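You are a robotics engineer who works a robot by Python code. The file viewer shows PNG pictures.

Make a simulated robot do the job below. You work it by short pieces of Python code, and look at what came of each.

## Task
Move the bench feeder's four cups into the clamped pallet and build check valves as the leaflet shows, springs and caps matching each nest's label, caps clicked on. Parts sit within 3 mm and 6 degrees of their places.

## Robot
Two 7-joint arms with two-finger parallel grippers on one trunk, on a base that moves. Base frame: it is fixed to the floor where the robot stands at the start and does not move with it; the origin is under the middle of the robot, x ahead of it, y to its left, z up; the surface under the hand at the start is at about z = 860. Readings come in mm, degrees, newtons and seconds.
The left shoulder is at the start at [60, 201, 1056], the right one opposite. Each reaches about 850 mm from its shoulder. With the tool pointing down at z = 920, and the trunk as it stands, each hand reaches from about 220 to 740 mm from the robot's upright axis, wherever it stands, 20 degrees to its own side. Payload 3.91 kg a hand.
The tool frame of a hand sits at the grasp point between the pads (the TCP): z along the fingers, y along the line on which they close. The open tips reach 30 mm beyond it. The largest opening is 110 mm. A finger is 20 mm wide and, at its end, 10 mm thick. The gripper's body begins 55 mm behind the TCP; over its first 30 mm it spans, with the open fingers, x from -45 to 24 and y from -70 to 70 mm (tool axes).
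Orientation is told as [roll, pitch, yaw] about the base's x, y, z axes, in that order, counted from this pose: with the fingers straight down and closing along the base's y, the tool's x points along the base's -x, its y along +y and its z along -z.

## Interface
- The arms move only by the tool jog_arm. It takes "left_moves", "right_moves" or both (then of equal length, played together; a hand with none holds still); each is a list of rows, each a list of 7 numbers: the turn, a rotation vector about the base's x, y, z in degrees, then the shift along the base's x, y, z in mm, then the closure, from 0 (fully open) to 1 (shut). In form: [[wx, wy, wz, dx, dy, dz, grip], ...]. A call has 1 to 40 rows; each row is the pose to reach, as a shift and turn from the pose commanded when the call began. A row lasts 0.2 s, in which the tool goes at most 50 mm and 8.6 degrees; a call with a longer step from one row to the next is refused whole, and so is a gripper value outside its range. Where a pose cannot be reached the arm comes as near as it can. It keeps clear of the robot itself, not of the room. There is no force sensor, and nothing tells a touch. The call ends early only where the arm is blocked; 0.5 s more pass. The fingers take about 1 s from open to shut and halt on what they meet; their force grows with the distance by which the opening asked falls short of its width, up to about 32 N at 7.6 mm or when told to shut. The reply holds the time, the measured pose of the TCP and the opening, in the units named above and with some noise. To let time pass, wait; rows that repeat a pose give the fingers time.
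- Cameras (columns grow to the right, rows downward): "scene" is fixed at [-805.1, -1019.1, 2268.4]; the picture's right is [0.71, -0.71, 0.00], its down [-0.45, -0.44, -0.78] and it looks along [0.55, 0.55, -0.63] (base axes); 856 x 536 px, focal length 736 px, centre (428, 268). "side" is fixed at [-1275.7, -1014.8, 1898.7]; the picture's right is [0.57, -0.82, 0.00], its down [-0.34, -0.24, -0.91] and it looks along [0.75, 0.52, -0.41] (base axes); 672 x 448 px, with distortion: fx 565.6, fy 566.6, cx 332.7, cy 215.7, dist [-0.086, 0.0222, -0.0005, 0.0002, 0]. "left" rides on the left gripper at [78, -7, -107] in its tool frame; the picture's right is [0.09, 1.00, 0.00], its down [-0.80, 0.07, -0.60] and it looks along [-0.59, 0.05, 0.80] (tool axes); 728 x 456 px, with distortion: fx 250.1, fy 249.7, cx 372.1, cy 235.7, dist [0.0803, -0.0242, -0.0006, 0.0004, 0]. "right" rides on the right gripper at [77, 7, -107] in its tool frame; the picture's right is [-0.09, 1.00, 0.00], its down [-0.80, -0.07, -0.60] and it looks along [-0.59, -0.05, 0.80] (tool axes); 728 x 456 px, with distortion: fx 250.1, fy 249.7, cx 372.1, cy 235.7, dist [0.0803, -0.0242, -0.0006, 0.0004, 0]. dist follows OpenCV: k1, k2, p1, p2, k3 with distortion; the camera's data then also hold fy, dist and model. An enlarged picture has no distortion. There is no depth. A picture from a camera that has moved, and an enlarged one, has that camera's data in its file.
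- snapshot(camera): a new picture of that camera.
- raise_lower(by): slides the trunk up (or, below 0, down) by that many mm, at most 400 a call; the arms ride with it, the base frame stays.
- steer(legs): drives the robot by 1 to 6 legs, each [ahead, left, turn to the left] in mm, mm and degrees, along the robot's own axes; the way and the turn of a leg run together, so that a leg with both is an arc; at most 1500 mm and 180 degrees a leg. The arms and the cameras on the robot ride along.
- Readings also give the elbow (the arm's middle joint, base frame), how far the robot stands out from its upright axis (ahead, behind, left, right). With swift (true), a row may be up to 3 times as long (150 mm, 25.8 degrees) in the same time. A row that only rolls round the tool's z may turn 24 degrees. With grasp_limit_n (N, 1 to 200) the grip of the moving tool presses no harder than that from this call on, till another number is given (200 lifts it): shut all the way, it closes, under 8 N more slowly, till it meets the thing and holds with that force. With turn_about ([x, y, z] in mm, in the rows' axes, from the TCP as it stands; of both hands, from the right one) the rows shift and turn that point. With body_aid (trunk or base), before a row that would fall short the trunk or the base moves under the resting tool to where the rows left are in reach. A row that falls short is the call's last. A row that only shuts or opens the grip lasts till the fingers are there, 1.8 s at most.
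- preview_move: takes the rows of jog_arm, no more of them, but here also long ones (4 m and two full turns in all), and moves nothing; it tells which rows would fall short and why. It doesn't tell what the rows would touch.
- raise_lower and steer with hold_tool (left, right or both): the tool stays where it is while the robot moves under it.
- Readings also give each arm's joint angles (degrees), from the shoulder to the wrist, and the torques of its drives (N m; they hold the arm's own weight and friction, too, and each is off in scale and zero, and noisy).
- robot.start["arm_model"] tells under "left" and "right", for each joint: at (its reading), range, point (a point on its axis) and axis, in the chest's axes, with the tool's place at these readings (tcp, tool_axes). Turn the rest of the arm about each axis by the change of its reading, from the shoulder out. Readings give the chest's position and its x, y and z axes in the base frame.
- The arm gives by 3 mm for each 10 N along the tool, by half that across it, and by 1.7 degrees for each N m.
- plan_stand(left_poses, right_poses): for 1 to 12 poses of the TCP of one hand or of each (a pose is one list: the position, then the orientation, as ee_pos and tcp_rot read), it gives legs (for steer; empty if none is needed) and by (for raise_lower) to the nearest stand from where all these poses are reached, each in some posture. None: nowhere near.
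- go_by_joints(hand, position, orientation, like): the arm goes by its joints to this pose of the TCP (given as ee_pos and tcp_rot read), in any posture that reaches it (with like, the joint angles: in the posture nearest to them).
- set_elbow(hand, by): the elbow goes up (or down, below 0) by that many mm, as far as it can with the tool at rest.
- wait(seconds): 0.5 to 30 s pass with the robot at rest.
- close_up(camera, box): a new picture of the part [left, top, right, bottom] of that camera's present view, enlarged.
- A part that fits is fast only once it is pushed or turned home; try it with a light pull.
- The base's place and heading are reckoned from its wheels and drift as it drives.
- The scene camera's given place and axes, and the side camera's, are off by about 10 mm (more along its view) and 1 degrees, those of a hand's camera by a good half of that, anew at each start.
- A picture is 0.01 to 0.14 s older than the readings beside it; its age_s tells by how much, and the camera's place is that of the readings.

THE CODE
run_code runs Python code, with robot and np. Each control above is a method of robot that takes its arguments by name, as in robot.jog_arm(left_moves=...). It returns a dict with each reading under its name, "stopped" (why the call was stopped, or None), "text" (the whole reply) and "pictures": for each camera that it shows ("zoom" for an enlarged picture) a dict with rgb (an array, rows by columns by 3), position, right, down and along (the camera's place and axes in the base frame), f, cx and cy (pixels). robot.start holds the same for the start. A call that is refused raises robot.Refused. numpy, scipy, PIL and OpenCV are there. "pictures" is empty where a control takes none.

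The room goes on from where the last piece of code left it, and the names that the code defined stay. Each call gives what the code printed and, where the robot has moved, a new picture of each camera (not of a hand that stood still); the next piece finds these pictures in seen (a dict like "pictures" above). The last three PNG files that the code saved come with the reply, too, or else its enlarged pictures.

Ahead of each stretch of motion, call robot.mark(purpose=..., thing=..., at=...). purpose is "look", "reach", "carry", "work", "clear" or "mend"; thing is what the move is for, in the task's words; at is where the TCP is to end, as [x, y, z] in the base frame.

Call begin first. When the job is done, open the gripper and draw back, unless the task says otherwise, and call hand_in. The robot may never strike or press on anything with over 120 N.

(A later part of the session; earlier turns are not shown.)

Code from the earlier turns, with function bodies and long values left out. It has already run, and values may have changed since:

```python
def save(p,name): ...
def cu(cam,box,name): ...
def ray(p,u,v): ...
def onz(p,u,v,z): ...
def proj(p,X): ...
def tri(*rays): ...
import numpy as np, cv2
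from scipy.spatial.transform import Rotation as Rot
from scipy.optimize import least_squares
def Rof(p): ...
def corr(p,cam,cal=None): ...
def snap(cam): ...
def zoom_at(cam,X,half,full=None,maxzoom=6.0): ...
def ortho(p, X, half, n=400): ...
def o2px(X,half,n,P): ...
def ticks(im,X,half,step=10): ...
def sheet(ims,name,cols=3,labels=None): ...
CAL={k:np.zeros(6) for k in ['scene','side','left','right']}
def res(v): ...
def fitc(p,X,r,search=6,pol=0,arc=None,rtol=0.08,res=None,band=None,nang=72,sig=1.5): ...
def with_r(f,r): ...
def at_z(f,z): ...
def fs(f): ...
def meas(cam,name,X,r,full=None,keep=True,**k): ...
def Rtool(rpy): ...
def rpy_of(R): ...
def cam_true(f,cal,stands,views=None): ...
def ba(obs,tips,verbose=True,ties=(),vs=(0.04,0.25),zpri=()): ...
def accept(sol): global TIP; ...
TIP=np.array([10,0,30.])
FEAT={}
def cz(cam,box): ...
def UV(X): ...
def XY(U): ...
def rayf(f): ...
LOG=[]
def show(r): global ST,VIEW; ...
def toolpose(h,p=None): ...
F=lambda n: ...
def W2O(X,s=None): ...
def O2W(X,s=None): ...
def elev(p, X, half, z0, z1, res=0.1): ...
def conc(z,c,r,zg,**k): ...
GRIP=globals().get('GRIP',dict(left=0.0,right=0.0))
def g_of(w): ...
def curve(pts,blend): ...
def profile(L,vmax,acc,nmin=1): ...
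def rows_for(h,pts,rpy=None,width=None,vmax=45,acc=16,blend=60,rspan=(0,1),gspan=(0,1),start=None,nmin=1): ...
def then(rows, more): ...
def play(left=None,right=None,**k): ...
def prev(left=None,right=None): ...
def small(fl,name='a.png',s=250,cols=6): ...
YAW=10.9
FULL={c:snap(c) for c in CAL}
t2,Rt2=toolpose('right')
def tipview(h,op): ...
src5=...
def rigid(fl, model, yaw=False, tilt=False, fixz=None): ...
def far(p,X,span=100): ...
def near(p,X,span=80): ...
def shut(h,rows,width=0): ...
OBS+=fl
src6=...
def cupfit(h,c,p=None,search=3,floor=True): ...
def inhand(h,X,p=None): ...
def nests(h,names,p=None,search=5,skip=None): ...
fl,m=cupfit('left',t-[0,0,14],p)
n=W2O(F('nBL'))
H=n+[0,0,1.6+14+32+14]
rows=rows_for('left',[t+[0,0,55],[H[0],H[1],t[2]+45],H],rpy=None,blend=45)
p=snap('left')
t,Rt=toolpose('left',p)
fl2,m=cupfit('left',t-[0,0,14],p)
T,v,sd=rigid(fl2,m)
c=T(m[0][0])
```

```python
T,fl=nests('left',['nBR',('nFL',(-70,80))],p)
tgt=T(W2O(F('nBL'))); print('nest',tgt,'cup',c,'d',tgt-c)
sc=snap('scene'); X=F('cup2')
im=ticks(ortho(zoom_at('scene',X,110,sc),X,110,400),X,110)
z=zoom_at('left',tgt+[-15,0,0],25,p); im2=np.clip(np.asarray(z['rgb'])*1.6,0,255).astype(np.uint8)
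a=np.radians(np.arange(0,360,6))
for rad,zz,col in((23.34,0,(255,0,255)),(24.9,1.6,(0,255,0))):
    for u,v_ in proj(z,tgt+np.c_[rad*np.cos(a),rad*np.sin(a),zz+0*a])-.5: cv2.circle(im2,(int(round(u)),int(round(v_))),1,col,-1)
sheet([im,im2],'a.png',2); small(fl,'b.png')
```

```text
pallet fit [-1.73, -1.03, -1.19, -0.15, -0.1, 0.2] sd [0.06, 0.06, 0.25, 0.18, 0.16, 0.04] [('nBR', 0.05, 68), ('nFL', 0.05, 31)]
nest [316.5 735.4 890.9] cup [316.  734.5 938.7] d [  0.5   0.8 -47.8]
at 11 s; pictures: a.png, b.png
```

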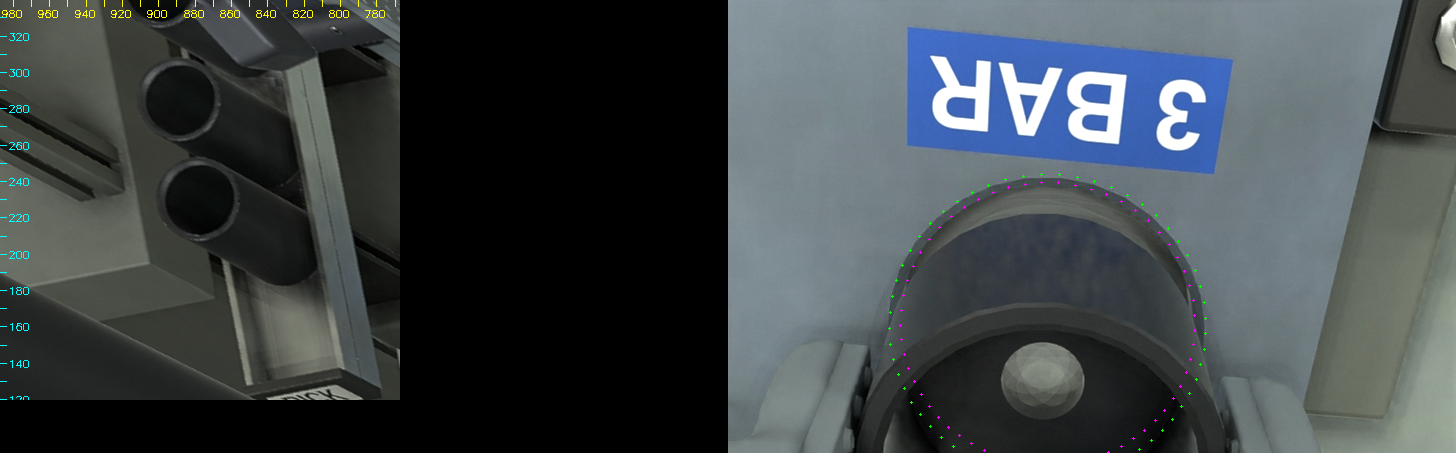

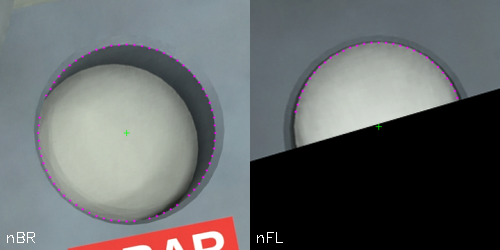

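```python
fl=[]
for n,arc in (('nBR',None),('nFL',(-70,80)),('nBL',(140,245))):
    X=T(W2O(F(n))); z=zoom_at('left',X,30,p)
    for rad,zz in((23.34,0),(24.85,1.5)):
        f=fitc(z,X+[0,0,zz],rad,search=0.7,rtol=0.01,band=0.45,arc=arc,pol=0); f['name']=n+' %.1f'%rad; fl.append(f); print(f['name'],fs(f),'exp',np.round(X,2).tolist())
small(fl,s=300,cols=4)
```

```text
nBR 23.3 C=[333.76, 649.0, 891.11] r=23.34 rms=0.06 n=66 exp [333.75, 649.02, 891.11]
nBR 24.9 C=[333.82, 648.99, 892.61] r=24.87 rms=0.04 n=52 exp [333.75, 649.02, 891.11]
nFL 23.3 C=[235.33, 719.1, 890.75] r=22.31 rms=0.06 n=31 exp [234.12, 718.88, 890.75]
nFL 24.9 C=[234.58, 719.14, 892.25] r=24.96 rms=0.06 n=29 exp [234.12, 718.88, 890.75]
nBL 23.3 C=[317.63, 735.4, 890.88] r=25.08 rms=0.05 n=22 exp [316.49, 735.38, 890.88]
nBL 24.9 C=[316.97, 735.24, 892.38] r=24.82 rms=0.03 n=22 exp [316.49, 735.38, 890.88]
at 11 s; pictures: a.png
```

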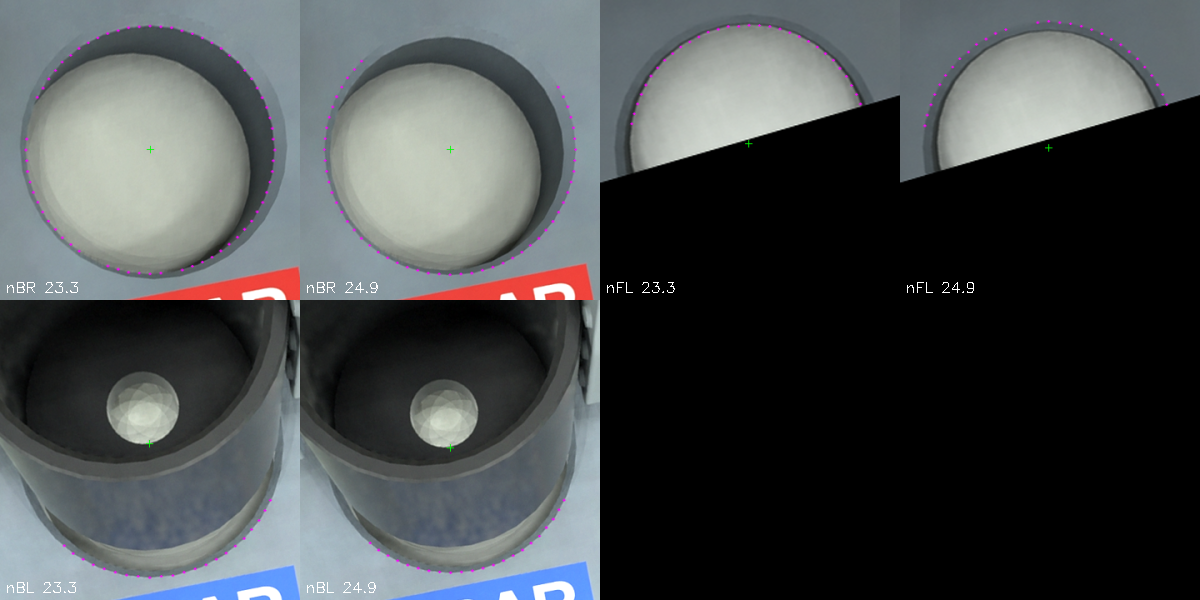

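```python
src7=r'''
def nests(h,names,p=None,search=4):
    p=p or snap(h); fl=[];m=[]; d=np.zeros(3)
    for k,n in enumerate(names):
        arc=None
        if isinstance(n,tuple): n,arc=n
        X=W2O(F(n)); z=zoom_at(h,X,32,p)
        if k==0:
            f=fitc(z,X,23.34,search=search,rtol=0.015,arc=arc); f['name']=n; fl.append(f); m.append((X,23.34)); d=with_r(f,23.34)-X
        f=fitc(z,X+d+[0,0,1.5],24.87,search=0.8,rtol=0.005,band=0.45,arc=arc); f['name']=n+'o'; fl.append(f); m.append((X+[0,0,1.5],24.87))
    T,v,sd=rigid(fl,m,yaw=len(names)>1,tilt=0.15)
    print('pallet fit',np.round(v,2).tolist(),'sd',np.round(sd,2).tolist(),[(f['name'],round(f['rms'],2),f['n']) for f in fl])
    return T,fl
def down_rows(h,d,steps,g=None):
    g=GRIP[h] if g is None else g; out=[]
    for a,b in steps: out.append([0,0,0,float(d[0]*a),float(d[1]*a),float(d[2]*b),g])
    return out
INS=[(0.6,0.18),(1,0.42),(1,0.62),(1,0.79),(1,0.92),(1,1)]
def heldcup(h,p=None,dz=14):
    p=p or snap(h); t,Rt=toolpose(h,p)
    fl,m=cupfit(h,t+Rt@[0,0,dz],p); T,v,sd=rigid(fl,m); c=T(m[0][0]); print('cup in hand',np.round(inhand(h,c,p),2).tolist(),'at',np.round(c,2).tolist()); return c,fl
'''
exec(src7)
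T,fl=nests('left',['nBR',('nFL',(-70,80)),('nBL',(140,245))],p)
tgt=T(W2O(F('nBL'))); d=tgt+[0,0,23.2]-c; print(d)
r=play(left=down_rows('left',d,INS))
p=snap('left'); c,f2=heldcup('left',p)
T,fl=nests('left',['nBR'],p); print('cup - nest',c-T(W2O(F('nBL'))),r['left_joint torques'],LOG[-2]['left_joint torques'])
small(fl+f2)
```

```text
pallet fit [-1.36, -1.02, -1.44, -0.13, 0.03, -0.06] sd [0.04, 0.03, 0.14, 0.12, 0.11, 0.03] [('nBR', 0.06, 66), ('nBRo', 0.04, 53), ('nFLo', 0.06, 29), ('nBLo', 0.05, 22)]
[  1.1   0.7 -24.9]
t=12.0 stopped=None base [-95.5, 424.8, 11.2] chestz 1054.9
  left [317.4, 735.3, 930.9] [0.0, 0.1, 11.0] open 44.9 q [3.0, 30.8, 5.2, 100.9, -29.1, 52.7, 20.0]
  right [203.3, 496.7, 1158.1] [0.0, 0.1, 11.1] open 110.0 q [-42.3, 17.5, 11.2, 92.7, -15.1, 86.7, 56.5]
cup in hand [0.7, 0.06, 14.19] at [317.83, 736.19, 915.42]
pallet fit [-0.95, 0.23, -0.93, -0.04, 0.01, -0.0] sd [0.09, 0.09, 0.16, 0.12, 0.12, 0.0] [('nBR', 0.05, 65), ('nBRo', 0.04, 50)]
cup - nest [ 0.4 -0.3 24.3] [-3.04, -10.53, 1.8, -3.29, -0.06, 0.09, 0.0] [-3.49, -12.21, 2.82, -4.75, 0.13, 0.07, -0.04]
at 12 s; pictures: scene, left, side, a.png
```

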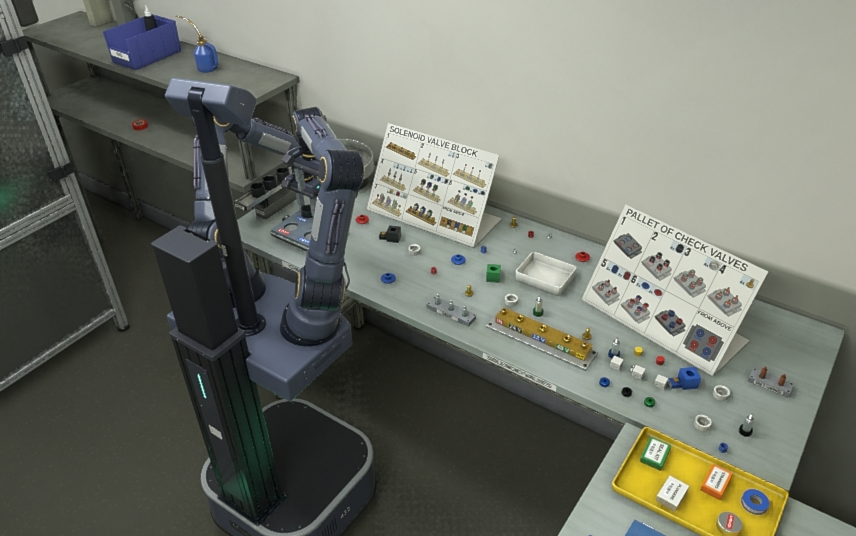

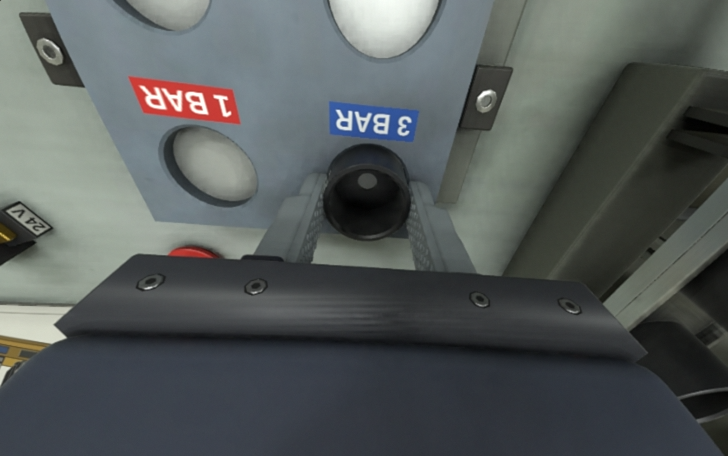

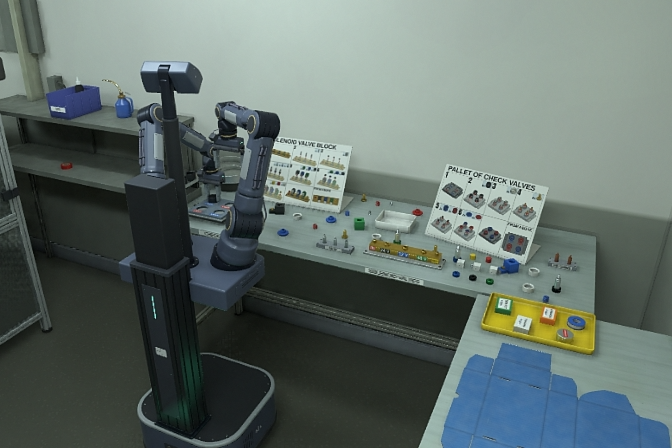

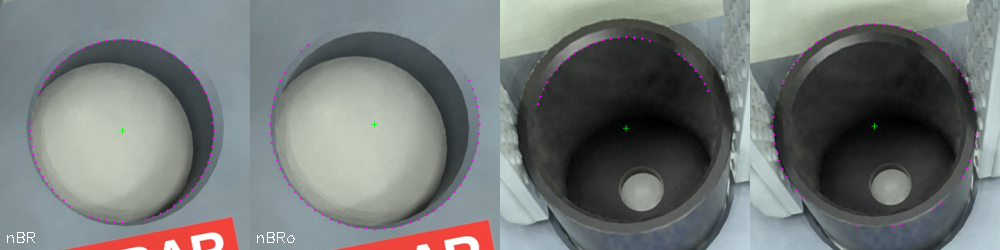

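```python
def fixed_cup(X):
    out=[]
    for cam in('scene','side'):
        f=meas(cam,'c',X,19.0,full=snap(cam),pol=-1,search=12,rtol=0.03,keep=False); out.append(f); print(cam,fs(f))
    return out
small(fixed_cup(F('cup2')))
def release_and_next(cupname,label):
    t,Rt=toolpose('left'); c=W2O(F(cupname))+[-1,-0.7,0]
    robot.mark(purpose='clear',thing='cup in its nest',at=(t+[0,0,30]).tolist())
    play(left=[[0,0,0,0,0,0,g_of(68)]])
    t,Rt=toolpose('left'); H=c+[0,0,55]
    rows=rows_for('left',[[t[0],t[1],H[2]+12],H+[0,0,12],H],blend=[60,25])
    robot.mark(purpose='reach',thing=label,at=(c+[0,0,14]).tolist())
    play(left=rows)
    p=snap('left'); fl,m=cupfit('left',c,p,search=5); T,v,sd=rigid(fl,m); c=T(m[0][0]); print('next cup',np.round(c,2).tolist(),'in tool',np.round(inhand('left',c,p),2).tolist(),[fs(f) for f in fl])
    return c,fl
```

```text
scene C=[229.86, 877.41, 980.61] r=18.94 rms=0.22 n=71
side C=[218.62, 871.1, 980.61] r=19.17 rms=0.35 n=20
at 12 s; pictures: a.png
```

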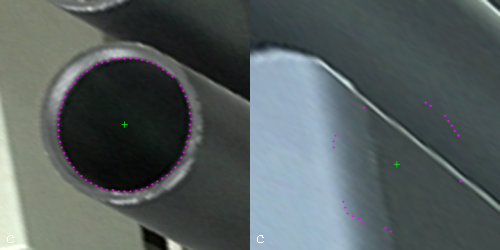

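```python
c,fl=release_and_next('cup2','second cup at the feeder')
small(fl)
```

```text
t=13.0 stopped=None base [-95.5, 424.8, 11.2] chestz 1054.8
  left [318.5, 737.3, 930.3] [0.0, 0.2, 11.0] open 67.8 q [3.1, 30.9, 5.1, 101.0, -29.1, 52.5, 20.0]
  right [203.3, 497.0, 1158.1] [-0.1, 0.1, 11.1] open 110.0 q [-42.3, 17.5, 11.2, 92.7, -15.1, 86.8, 56.5]
t=15.2 stopped=None base [-95.5, 424.8, 11.2] chestz 1054.8
  left [227.1, 881.4, 1036.9] [-0.1, 0.2, 10.9] open 67.8 q [17.4, 10.9, 0.1, 96.7, -20.8, 67.6, -10.3]
  right [203.4, 497.3, 1158.0] [-0.1, 0.1, 11.1] open 110.0 q [-42.2, 17.5, 11.2, 92.7, -15.1, 86.7, 56.5]
next cup [228.13, 881.31, 980.32] in tool [-1.48, 0.6, 54.91] ['C=[228.03, 881.26, 980.61] r=19.30 rms=0.04 n=41', 'C=[227.91, 881.3, 981.51] r=22.84 rms=0.07 n=46']
at 15 s; pictures: scene, left, side, a.png
```

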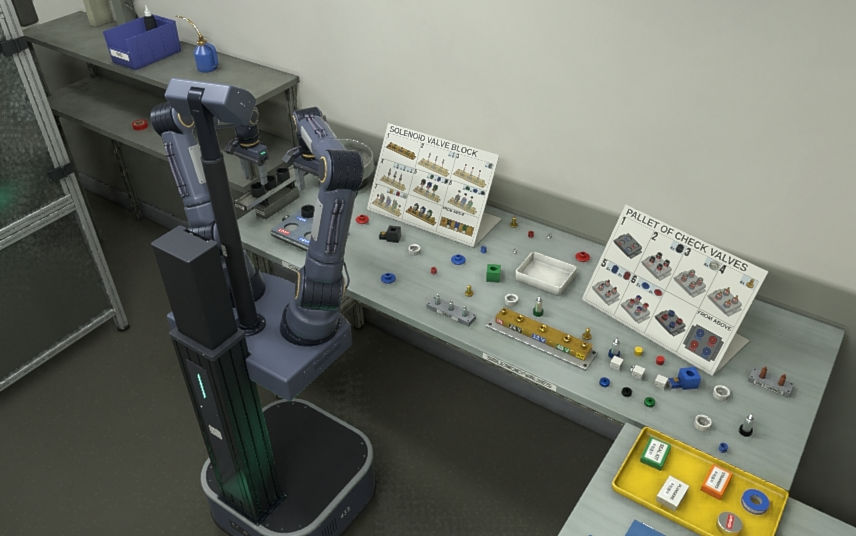

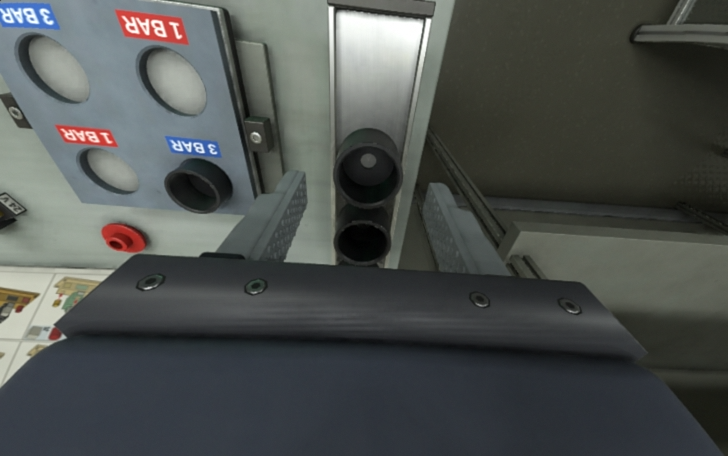

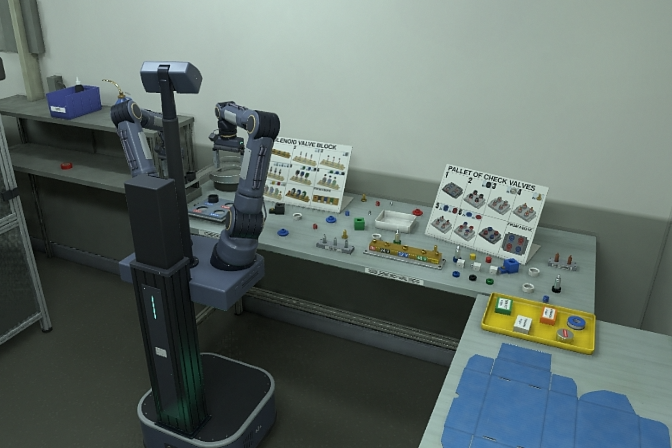

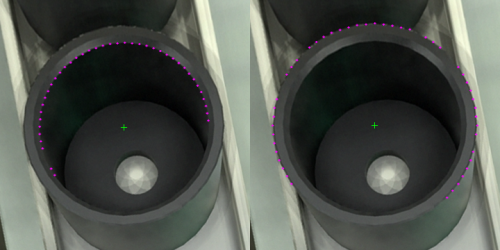

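```python
def grab_cup(c,right=None):
    r=play(left=shut('left',rows_for('left',[c+[0,0,14]],vmax=20,acc=8)),right=right)
    assert 42<r['left_opening']<48
def carry_cup(nest,label,right=None):
    t,Rt=toolpose('left'); n=W2O(F(nest))+[-1,-0.5,0]; H=n+[0,0,1.6+14+32+14]
    rows=rows_for('left',[t+[0,0,55],[H[0],H[1],t[2]+40],H],blend=45)
    prev(left=rows,right=right)
    robot.mark(purpose='carry',thing=label,at=(n+[0,0,38]).tolist())
    play(left=rows,right=right)
grab_cup(c)
sA=W2O(F('seatA'))
rr=rows_for('right',[sA+[0,0,130],sA+[0,0,60]],rpy=[0,0,YAW],width=62)
carry_cup('nBR','second cup to the back-right nest',right=rr)
p=snap('left'); c,f2=heldcup('left',p)
T,fl=nests('left',[('nFL',(-90,60)),('nFR',(-70,80)),('nBR',(140,245))],p) if False else (None,[])
small(f2)
```

```text
t=17.9 stopped=None base [-95.5, 424.8, 11.2] chestz 1054.8
  left [230.7, 882.8, 994.5] [0.0, 0.2, 10.9] open 44.9 q [18.6, 14.4, -0.9, 99.8, -21.5, 60.6, -9.8]
  right [203.4, 497.3, 1158.0] [-0.1, 0.1, 11.1] open 110.0 q [-42.2, 17.5, 11.2, 92.7, -15.1, 86.7, 56.5]
preview: every row is in reach
t=21.2 stopped=None base [-95.5, 424.8, 11.2] chestz 1056.4
  left [335.3, 648.4, 955.7] [0.0, 0.2, 10.9] open 44.9 q [-6.6, 33.3, 9.6, 98.6, -29.6, 57.7, 32.8]
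  right [450.3, 364.4, 936.6] [0.0, 0.1, 11.1] open 61.7 q [-9.3, 40.4, -2.3, 86.6, -21.9, 57.6, 20.0]
cup in hand [1.33, 0.04, 14.13] at [333.41, 647.88, 940.29]
at 21 s; pictures: scene, right, left, side, a.png
```

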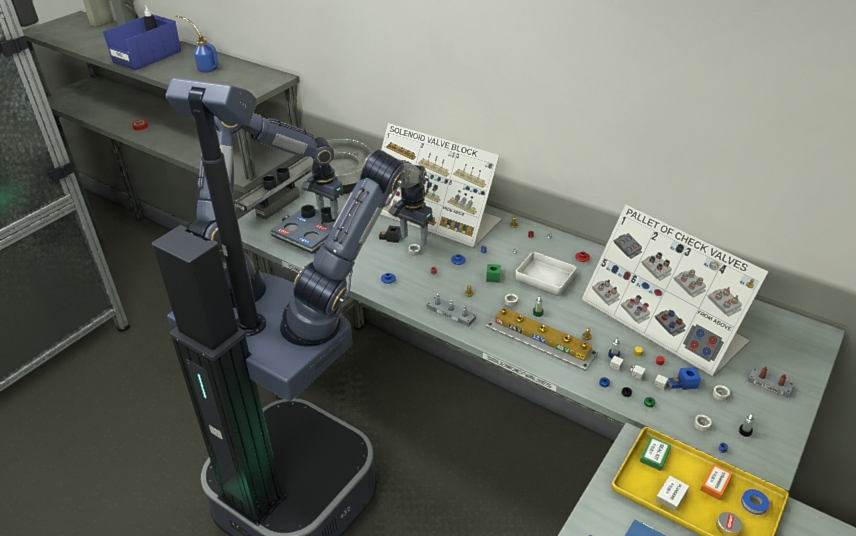

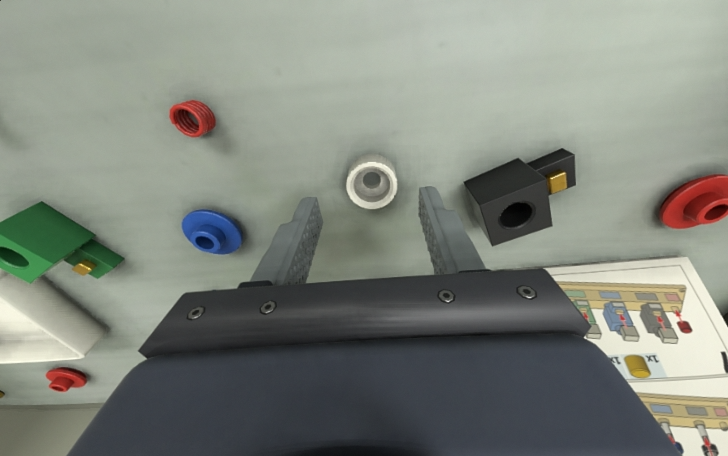

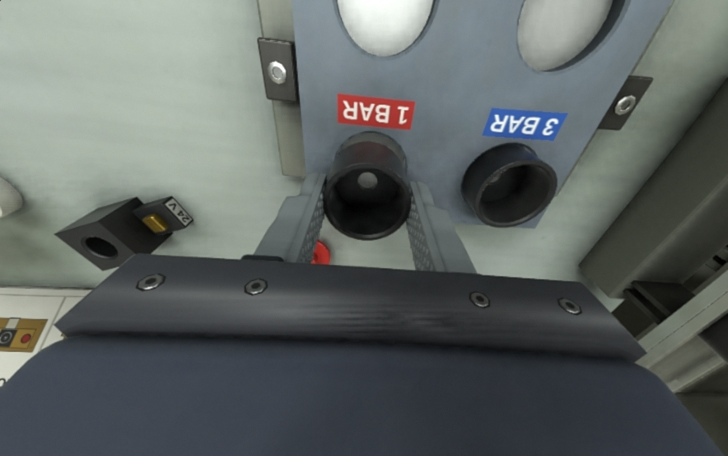

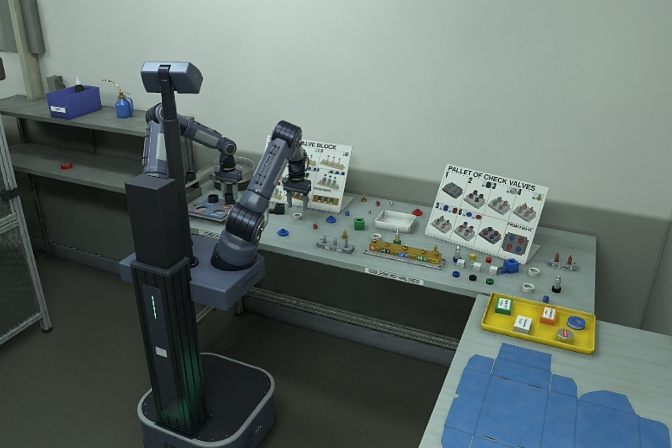

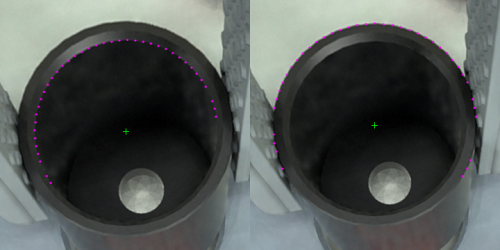

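```python
src8=r'''
def pallet(h,cups=(),nest_arcs=(),p=None,search=4,d=None):
    p=p or snap(h); fl=[];m=[]
    for n in cups:
        X=W2O(F(n))+[0,0,24.3]; f,mm=cupfit(h,X+(0 if d is None else d),p,search=search if d is None else 1.5)
        mm=[(X,19.3),(X+[0,0,0.9],22.9)]
        for q in f: q['name']='cup '+n
        if d is None: d=rigid(f,mm)[1][:3]
        fl+=f; m+=mm
    for n,arc in nest_arcs:
        X=W2O(F(n)); z=zoom_at(h,X,32,p)
        if d is None:
            f=fitc(z,X,23.34,search=search,rtol=0.015,arc=arc); d=with_r(f,23.34)-X
        f=fitc(z,X+d+[0,0,1.5],24.87,search=0.9,rtol=0.0,band=0.45,arc=arc); f['name']=n+'o'; fl.append(f); m.append((X+[0,0,1.5],24.87))
    T,v,sd=rigid(fl,m,yaw=len(cups)+len(nest_arcs)>1,tilt=0.15)
    print('pallet fit',np.round(v,2).tolist(),'sd',np.round(sd[:3],2).tolist(),[(f['name'],round(f['rms'],2),f['n']) for f in fl])
    return T,fl
'''
exec(src8)
T,fl=pallet('left',['nBL'],[('nFL',(-50,80)),('nFR',(-70,80)),('nBR',(140,245))],p)
tgt=T(W2O(F('nBR'))); d=tgt+[0,0,23.5]-c; print(d, fs(fl[-1]),tgt)
small(fl)
```

```text
pallet fit [-1.81, -0.37, -0.68, 0.0, 0.28, -0.12] sd [0.03, 0.04, 0.1] [('cup nBL', 0.05, 34), ('cup nBL', 0.05, 59), ('nFLo', 0.22, 19), ('nFRo', 0.06, 30), ('nBRo', 0.05, 22)]
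[ -0.    1.5 -25.6] C=[333.36, 649.6, 892.94] r=24.87 rms=0.05 n=22 [333.4 649.4 891.2]
at 21 s; pictures: a.png
```

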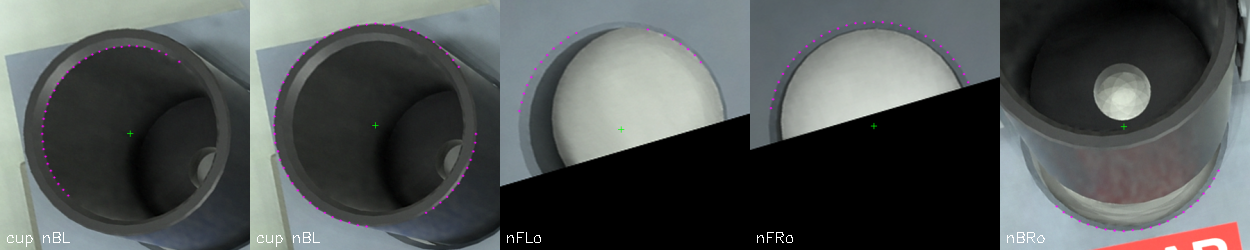

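```python
d[1]=1.6
r=play(left=down_rows('left',d,INS))
p=snap('left'); c,f2=heldcup('left',p)
T,fl=pallet('left',['nBL'],[],p); e=c-T(W2O(F('nBR'))); print('cup - nest',e)
assert abs(e[2]-24.3)<1.0 and np.linalg.norm(e[:2])<1.5
c,fl=release_and_next('cup3','third cup at the feeder')
small(fl)
```

```text
t=22.7 stopped=None base [-95.5, 424.8, 11.2] chestz 1056.6
  left [335.9, 650.9, 931.2] [0.0, 0.3, 10.9] open 44.9 q [-6.0, 35.6, 8.5, 99.9, -30.8, 53.9, 33.4]
  right [450.2, 364.2, 936.6] [0.0, 0.1, 11.1] open 61.7 q [-9.3, 40.4, -2.3, 86.6, -21.9, 57.6, 20.0]
cup in hand [1.21, 0.09, 14.3] at [332.76, 649.76, 915.08]
pallet fit [-1.76, -0.35, -1.08, 0.07, 0.02, 0.0] sd [0.09, 0.18, 0.19] [('cup nBL', 0.04, 34), ('cup nBL', 0.06, 59)]
cup - nest [-0.8  0.2 24.1]
t=23.5 stopped=None base [-95.5, 424.8, 11.2] chestz 1056.4
  left [334.2, 651.1, 927.8] [0.0, 0.3, 10.9] open 67.8 q [-6.0, 35.8, 8.4, 100.1, -30.9, 53.7, 33.5]
  right [450.3, 364.2, 936.5] [0.0, 0.1, 11.1] open 61.7 q [-9.3, 40.4, -2.3, 86.6, -21.9, 57.7, 20.0]
t=26.9 stopped=None base [-95.5, 424.8, 11.2] chestz 1056.4
  left [285.0, 891.8, 1035.5] [0.0, 0.3, 10.9] open 67.8 q [16.8, 20.0, 2.6, 84.8, -21.5, 71.4, -8.3]
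  right [450.3, 364.7, 936.5] [0.0, 0.1, 11.1] open 61.7 q [-9.3, 40.5, -2.3, 86.6, -21.9, 57.7, 20.0]
next cup [283.35, 893.6, 980.43] in tool [1.08, 0.84, 55.23] ['C=[283.27, 893.57, 980.6] r=19.35 rms=0.05 n=42', 'C=[283.21, 893.58, 981.5] r=22.84 rms=0.07 n=46']
at 27 s; pictures: scene, left, side, a.png
```

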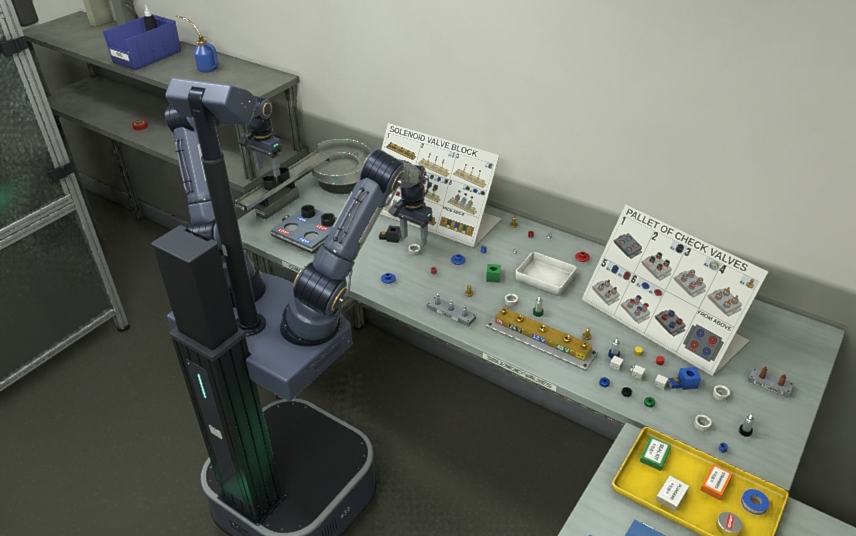

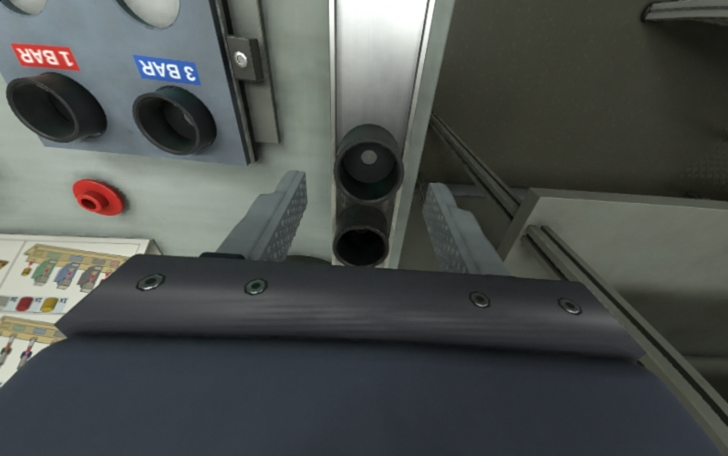

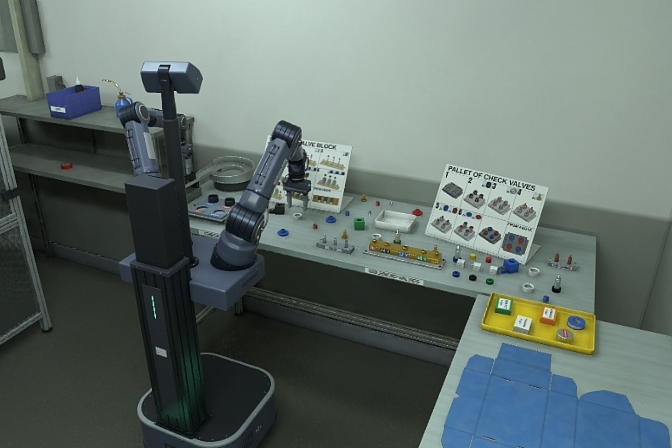

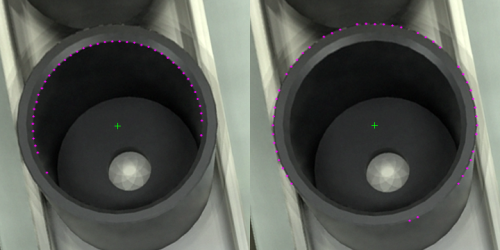

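```python
grab_cup(c)
carry_cup('nFR','third cup to the front-right nest')
p=snap('left'); c,f2=heldcup('left',p)
T,fl=pallet('left',[],[('nFL',None),('nFR',(140,245))],p)
tgt=T(W2O(F('nFR'))); d=tgt+[0,0,23.5]-c; print(d, fs(fl[-1]),tgt)
small(fl+f2)
```

```text
t=29.4 stopped=None base [-95.5, 424.8, 11.2] chestz 1055.3
  left [284.4, 892.7, 996.1] [0.2, 0.1, 11.0] open 45.0 q [20.2, 22.5, 4.6, 88.7, -23.5, 64.9, -6.7]
  right [450.3, 364.8, 936.5] [0.0, 0.1, 11.1] open 61.7 q [-9.3, 40.5, -2.3, 86.6, -21.9, 57.6, 20.0]
preview: every row is in reach
t=32.1 stopped=None base [-95.5, 424.8, 11.2] chestz 1055.3
  left [249.1, 631.9, 953.6] [0.2, 0.1, 11.0] open 45.0 q [-6.9, 23.2, 12.0, 116.9, -31.1, 51.5, 40.2]
  right [450.3, 364.3, 936.5] [0.0, 0.1, 11.1] open 61.7 q [-9.3, 40.5, -2.3, 86.6, -21.9, 57.6, 20.0]
cup in hand [0.95, 0.07, 14.71] at [247.67, 631.7, 939.34]
pallet fit [-1.84, -0.98, 1.12, -0.0, 0.01, -0.0] sd [0.05, 0.07, 0.19] [('nFLo', 0.04, 54), ('nFRo', 0.03, 21)]
[  3.4   1.1 -22.6] C=[251.06, 632.77, 894.89] r=24.87 rms=0.03 n=21 [251.1 632.8 893.2]
at 32 s; pictures: scene, left, side, a.png
```

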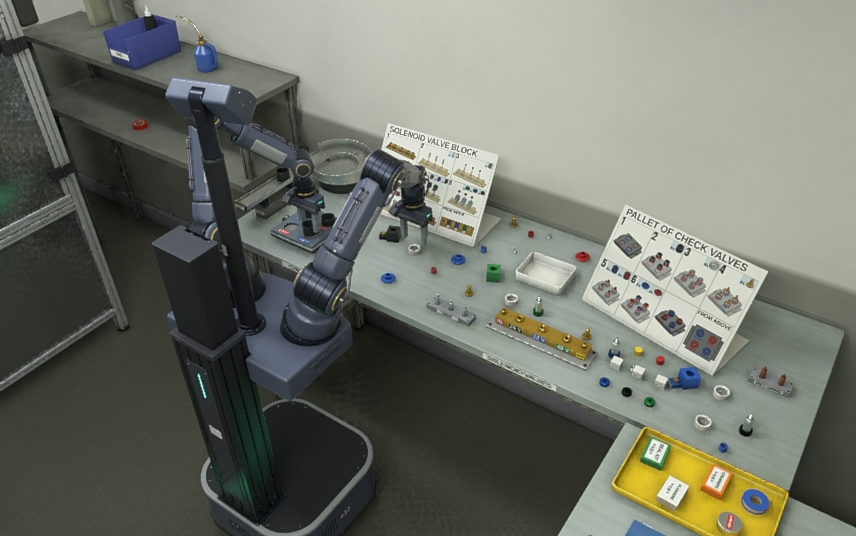

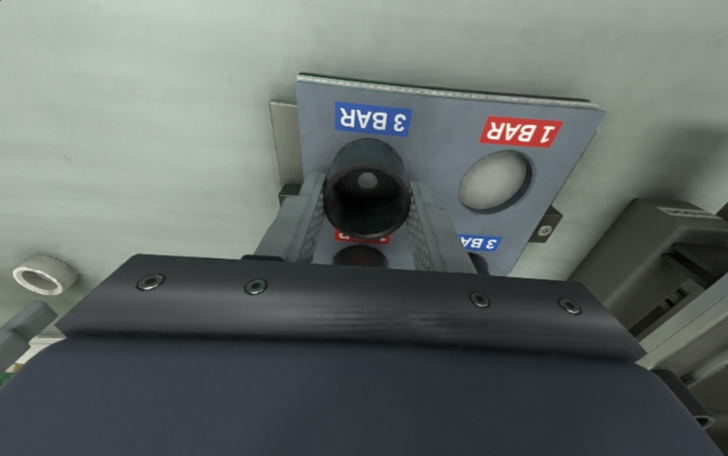

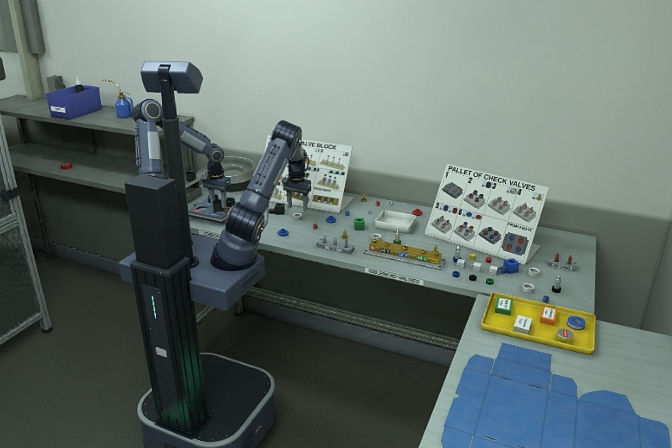

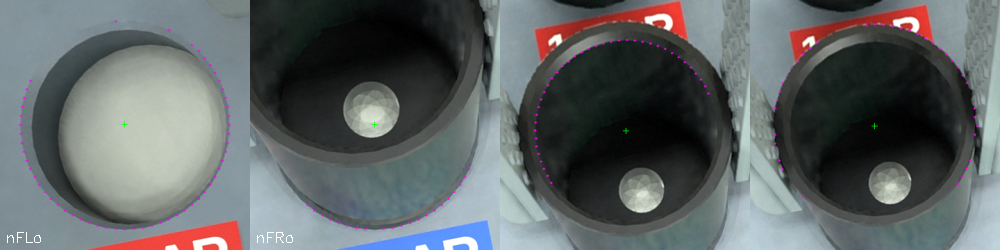

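```python
INS2=[(0.45,0.12),(0.9,0.28),(1,0.44),(1,0.62),(1,0.79),(1,0.92),(1,1)]
r=play(left=down_rows('left',d-[0.3,0,0],INS2))
p=snap('left'); c,f2=heldcup('left',p)
T,fl=nests('left',['nFL'],p); e=c-T(W2O(F('nFR'))); print('cup - nest',e)
assert abs(e[2]-24.3)<1.0 and np.linalg.norm(e[:2])<1.5
c,fl=release_and_next('cup4','fourth cup at the feeder')
small(fl)
```

```text
t=33.7 stopped=None base [-95.5, 424.8, 11.2] chestz 1055.4
  left [253.1, 633.4, 932.1] [0.3, 0.2, 11.0] open 45.0 q [-6.8, 26.5, 10.6, 117.2, -33.2, 48.0, 41.4]
  right [450.2, 364.4, 936.6] [0.0, 0.1, 11.1] open 61.7 q [-9.3, 40.5, -2.3, 86.6, -21.9, 57.6, 20.0]
cup in hand [0.96, 0.08, 14.7] at [252.76, 632.93, 916.79]
pallet fit [-1.0, -0.39, 0.5, 0.02, 0.04, 0.0] sd [0.06, 0.14, 0.18, 0.12, 0.12, 0.0] [('nFL', 0.06, 60), ('nFLo', 0.05, 48)]
cup - nest [ 0.8 -0.4 24.2]
t=35.3 stopped=None base [-95.5, 424.8, 11.2] chestz 1055.3
  left [254.4, 634.2, 928.8] [0.3, 0.2, 11.0] open 67.6 q [-6.7, 26.6, 10.4, 117.4, -33.4, 47.6, 41.4]
  right [450.4, 364.3, 936.5] [0.0, 0.1, 11.1] open 61.7 q [-9.3, 40.5, -2.3, 86.6, -21.9, 57.6, 20.0]
t=38.5 stopped=None base [-95.5, 424.8, 11.2] chestz 1055.5
  left [347.0, 903.9, 1034.5] [0.2, 0.2, 11.0] open 67.6 q [16.9, 30.4, 6.8, 69.7, -23.9, 77.1, -6.4]
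  right [450.3, 364.8, 936.5] [0.0, 0.1, 11.1] open 61.7 q [-9.3, 40.4, -2.3, 86.6, -21.9, 57.7, 20.0]
next cup [345.96, 902.81, 980.19] in tool [0.74, 0.62, 55.03] ['C=[345.8, 902.75, 980.59] r=19.32 rms=0.04 n=39', 'C=[345.72, 902.75, 981.49] r=22.81 rms=0.05 n=49']
at 39 s; pictures: scene, left, side, a.png
```

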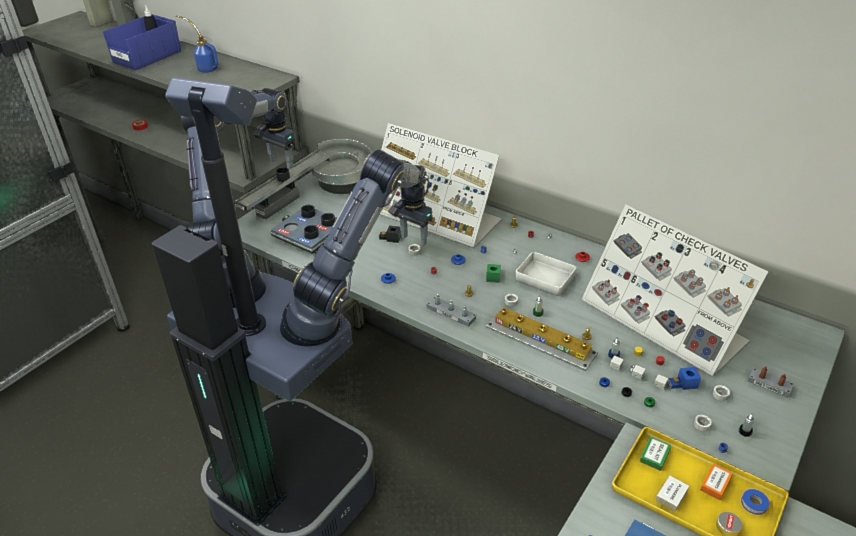

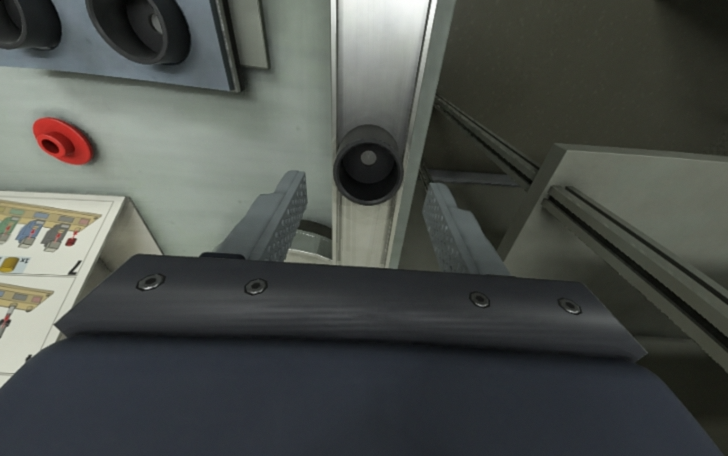

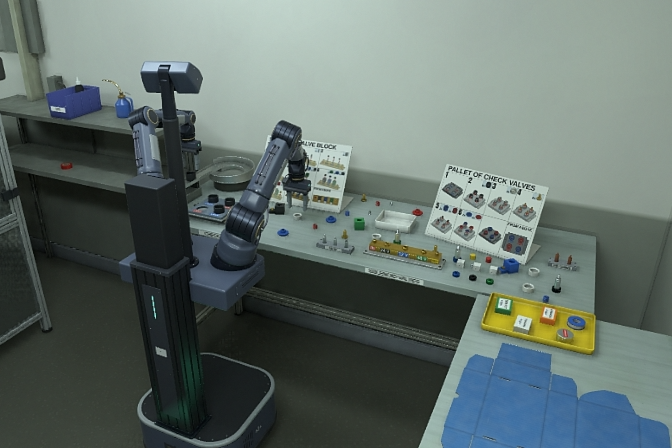

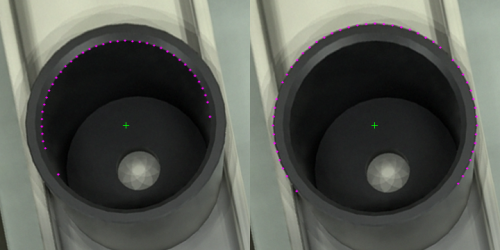

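```python
c4=c
pr=snap('right'); zs=tipview('right',62)
X=W2O(F('seatA')); z=zoom_at('right',X,28,pr)
f1=fitc(z,X,18.7,pol=1,search=4,rtol=0.02); c=with_r(f1,18.72); print(fs(f1),c,'in tool',inhand('right',c,pr))
v=[f1,conc(z,c,13.55,c[2]-1.7,search=1,rtol=.03,pol=-1),conc(z,c,15.4,c[2],search=0.6,rtol=.02,pol=0,band=0.4),conc(z,c,6.9,c[2]-11.5,search=2,rtol=.05,pol=-1,arc=(-90,90)),conc(z,c,13.5,c[2]-10,search=2,rtol=.02,pol=0,arc=(-60,80)),conc(z,c,18.5,c[2]-17,search=2,rtol=.02,pol=1,arc=(130,250))]
small(v,'a.png')
ims=[]
for n,X in (('spring',onz(pr,190,118,870)),('cap',onz(pr,211,233,868))):
    z=zoom_at('right',X,30,pr); ims.append(np.asarray(z['rgb']).astype(np.uint8)); print(n,X)
sheet(ims,'c.png',2)
```

```text
-1 1 [345.1 152.3]
-1 -1 [384.6 306.3]
1 1 [356.8 146.6]
1 -1 [354.5 308.3]
C=[452.31, 367.16, 875.48] r=18.68 rms=0.04 n=69 [452.5 367.2 875.1] in tool [-2.   1.1 61.2]
  z=873.5 r=13.62 off=0.01 rms=0.03
  z=875.7 r=15.82 off=0.01 rms=0.03
  z=863.8 r=6.92 off=0.01 rms=0.02
  z=863.7 r=13.60 off=0.04 rms=0.03
  z=859.2 r=18.67 off=0.02 rms=0.04
spring [420.7 250.1 870. ]
cap [513.1 235.6 868. ]
at 39 s; pictures: b.png, a.png, c.png
```

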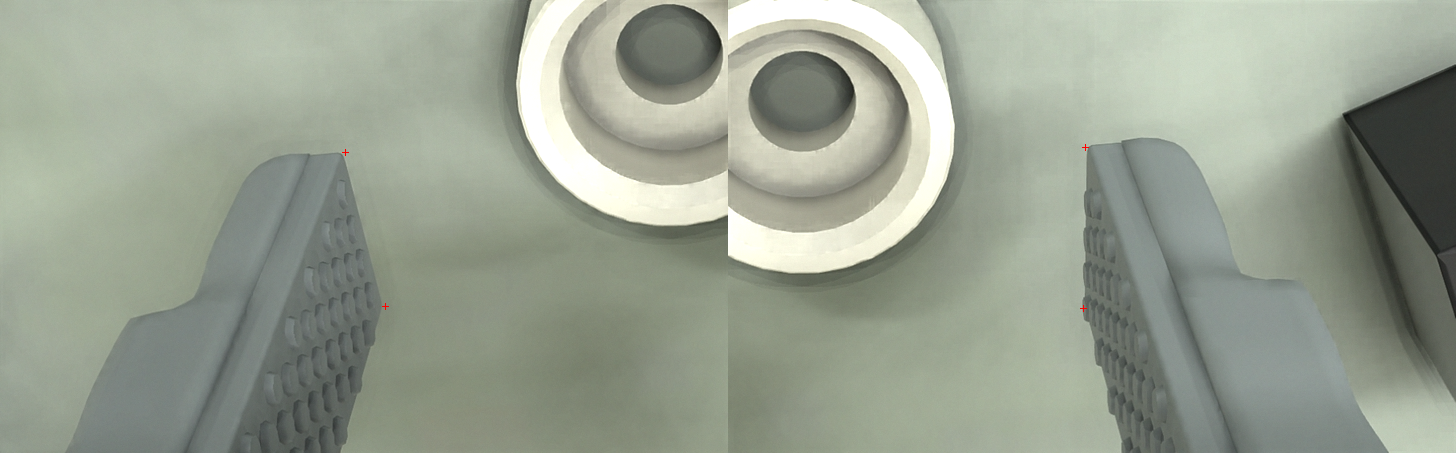

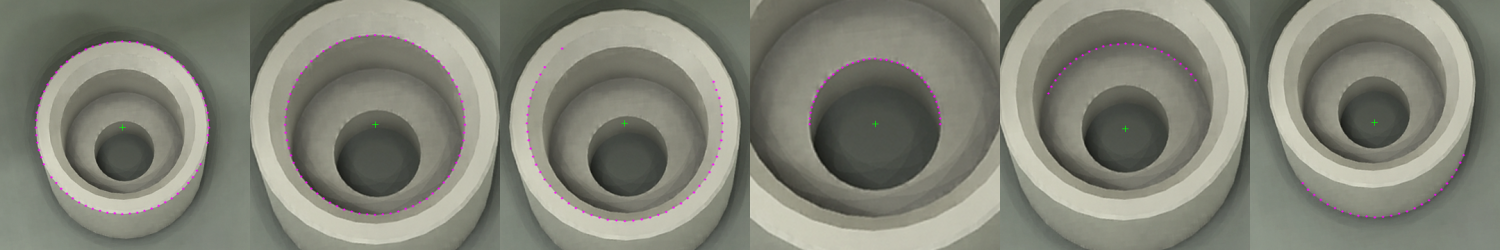

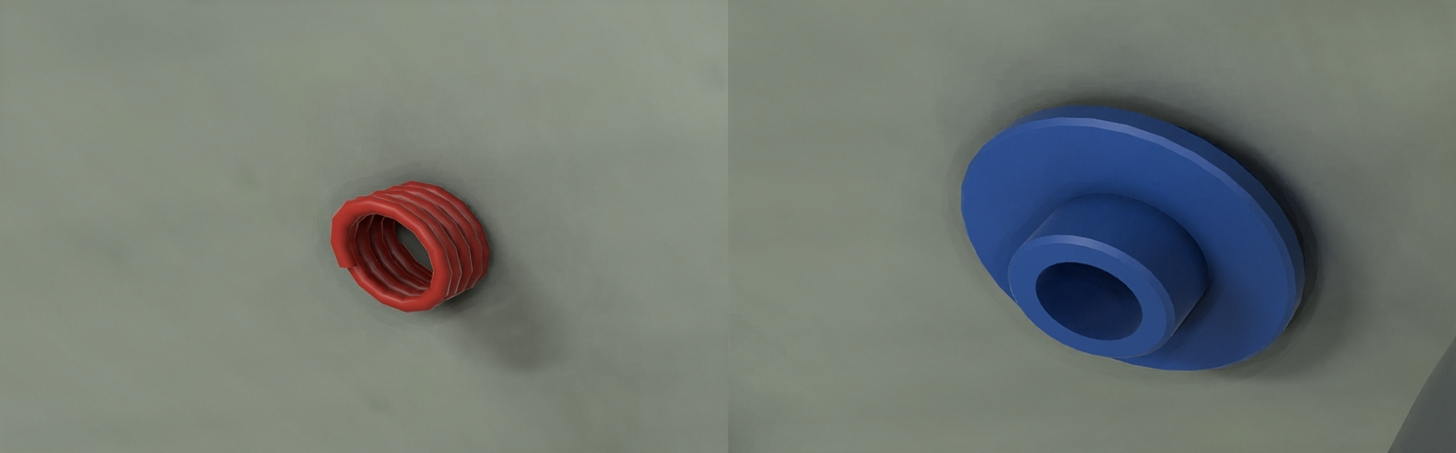

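```python
def pad(a,b):
    n=max(len(a),len(b)); return a+[a[-1]]*(n-len(a)),b+[b[-1]]*(n-len(b))
ll=rows_for('left',[c4+[-0.5,0,14]],vmax=20,acc=8); rr=rows_for('right',[c+[-0.5,0,23]],vmax=16,acc=7,nmin=len(ll)); ll,rr=pad(ll,rr)
r=play(left=shut('left',ll),right=shut('right',rr))
assert 42<r['left_opening']<48 and 34<r['right_opening']<39
carry_cup('nFL','fourth cup to the front-left nest')
p=snap('left'); c,f2=heldcup('left',p)
T,fl=pallet('left',['nFR'],[('nFL',(140,245))],p)
tgt=T(W2O(F('nFL'))); d=tgt+[0,0,23.5]-c; print(d, fs(fl[-1]),tgt)
small(fl+f2)
```

```text
t=41.2 stopped=None base [-95.5, 424.8, 11.2] chestz 1055.5
  left [344.3, 904.0, 996.0] [0.3, 0.2, 11.0] open 44.9 q [18.2, 32.2, 5.9, 74.2, -24.3, 70.7, -5.8]
  right [451.8, 366.3, 897.8] [0.2, -0.2, 11.1] open 36.3 q [-8.2, 44.2, -3.0, 87.9, -22.6, 52.0, 20.5]
preview: every row is in reach
t=43.6 stopped=None base [-95.5, 424.8, 11.2] chestz 1055.5
  left [235.0, 718.7, 955.1] [0.3, 0.2, 11.1] open 44.9 q [4.1, 16.9, 8.2, 117.2, -29.4, 51.5, 23.4]
  right [451.6, 366.0, 897.8] [0.3, -0.2, 11.1] open 36.3 q [-8.2, 44.2, -3.0, 87.8, -22.5, 52.0, 20.4]
cup in hand [-1.43, 0.07, 14.29] at [236.15, 719.66, 942.11]
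pallet fit [-1.12, 0.05, 1.84, 0.16, 0.19, 0.43] sd [0.06, 0.05, 0.11] [('cup nFR', 0.05, 34), ('cup nFR', 0.06, 62), ('nFLo', 0.04, 22)]
[ -1.8   0.4 -24.5] C=[234.57, 720.22, 894.77] r=24.87 rms=0.04 n=22 [234.4 720.1 894.2]
at 44 s; pictures: scene, right, left, side, a.png
```

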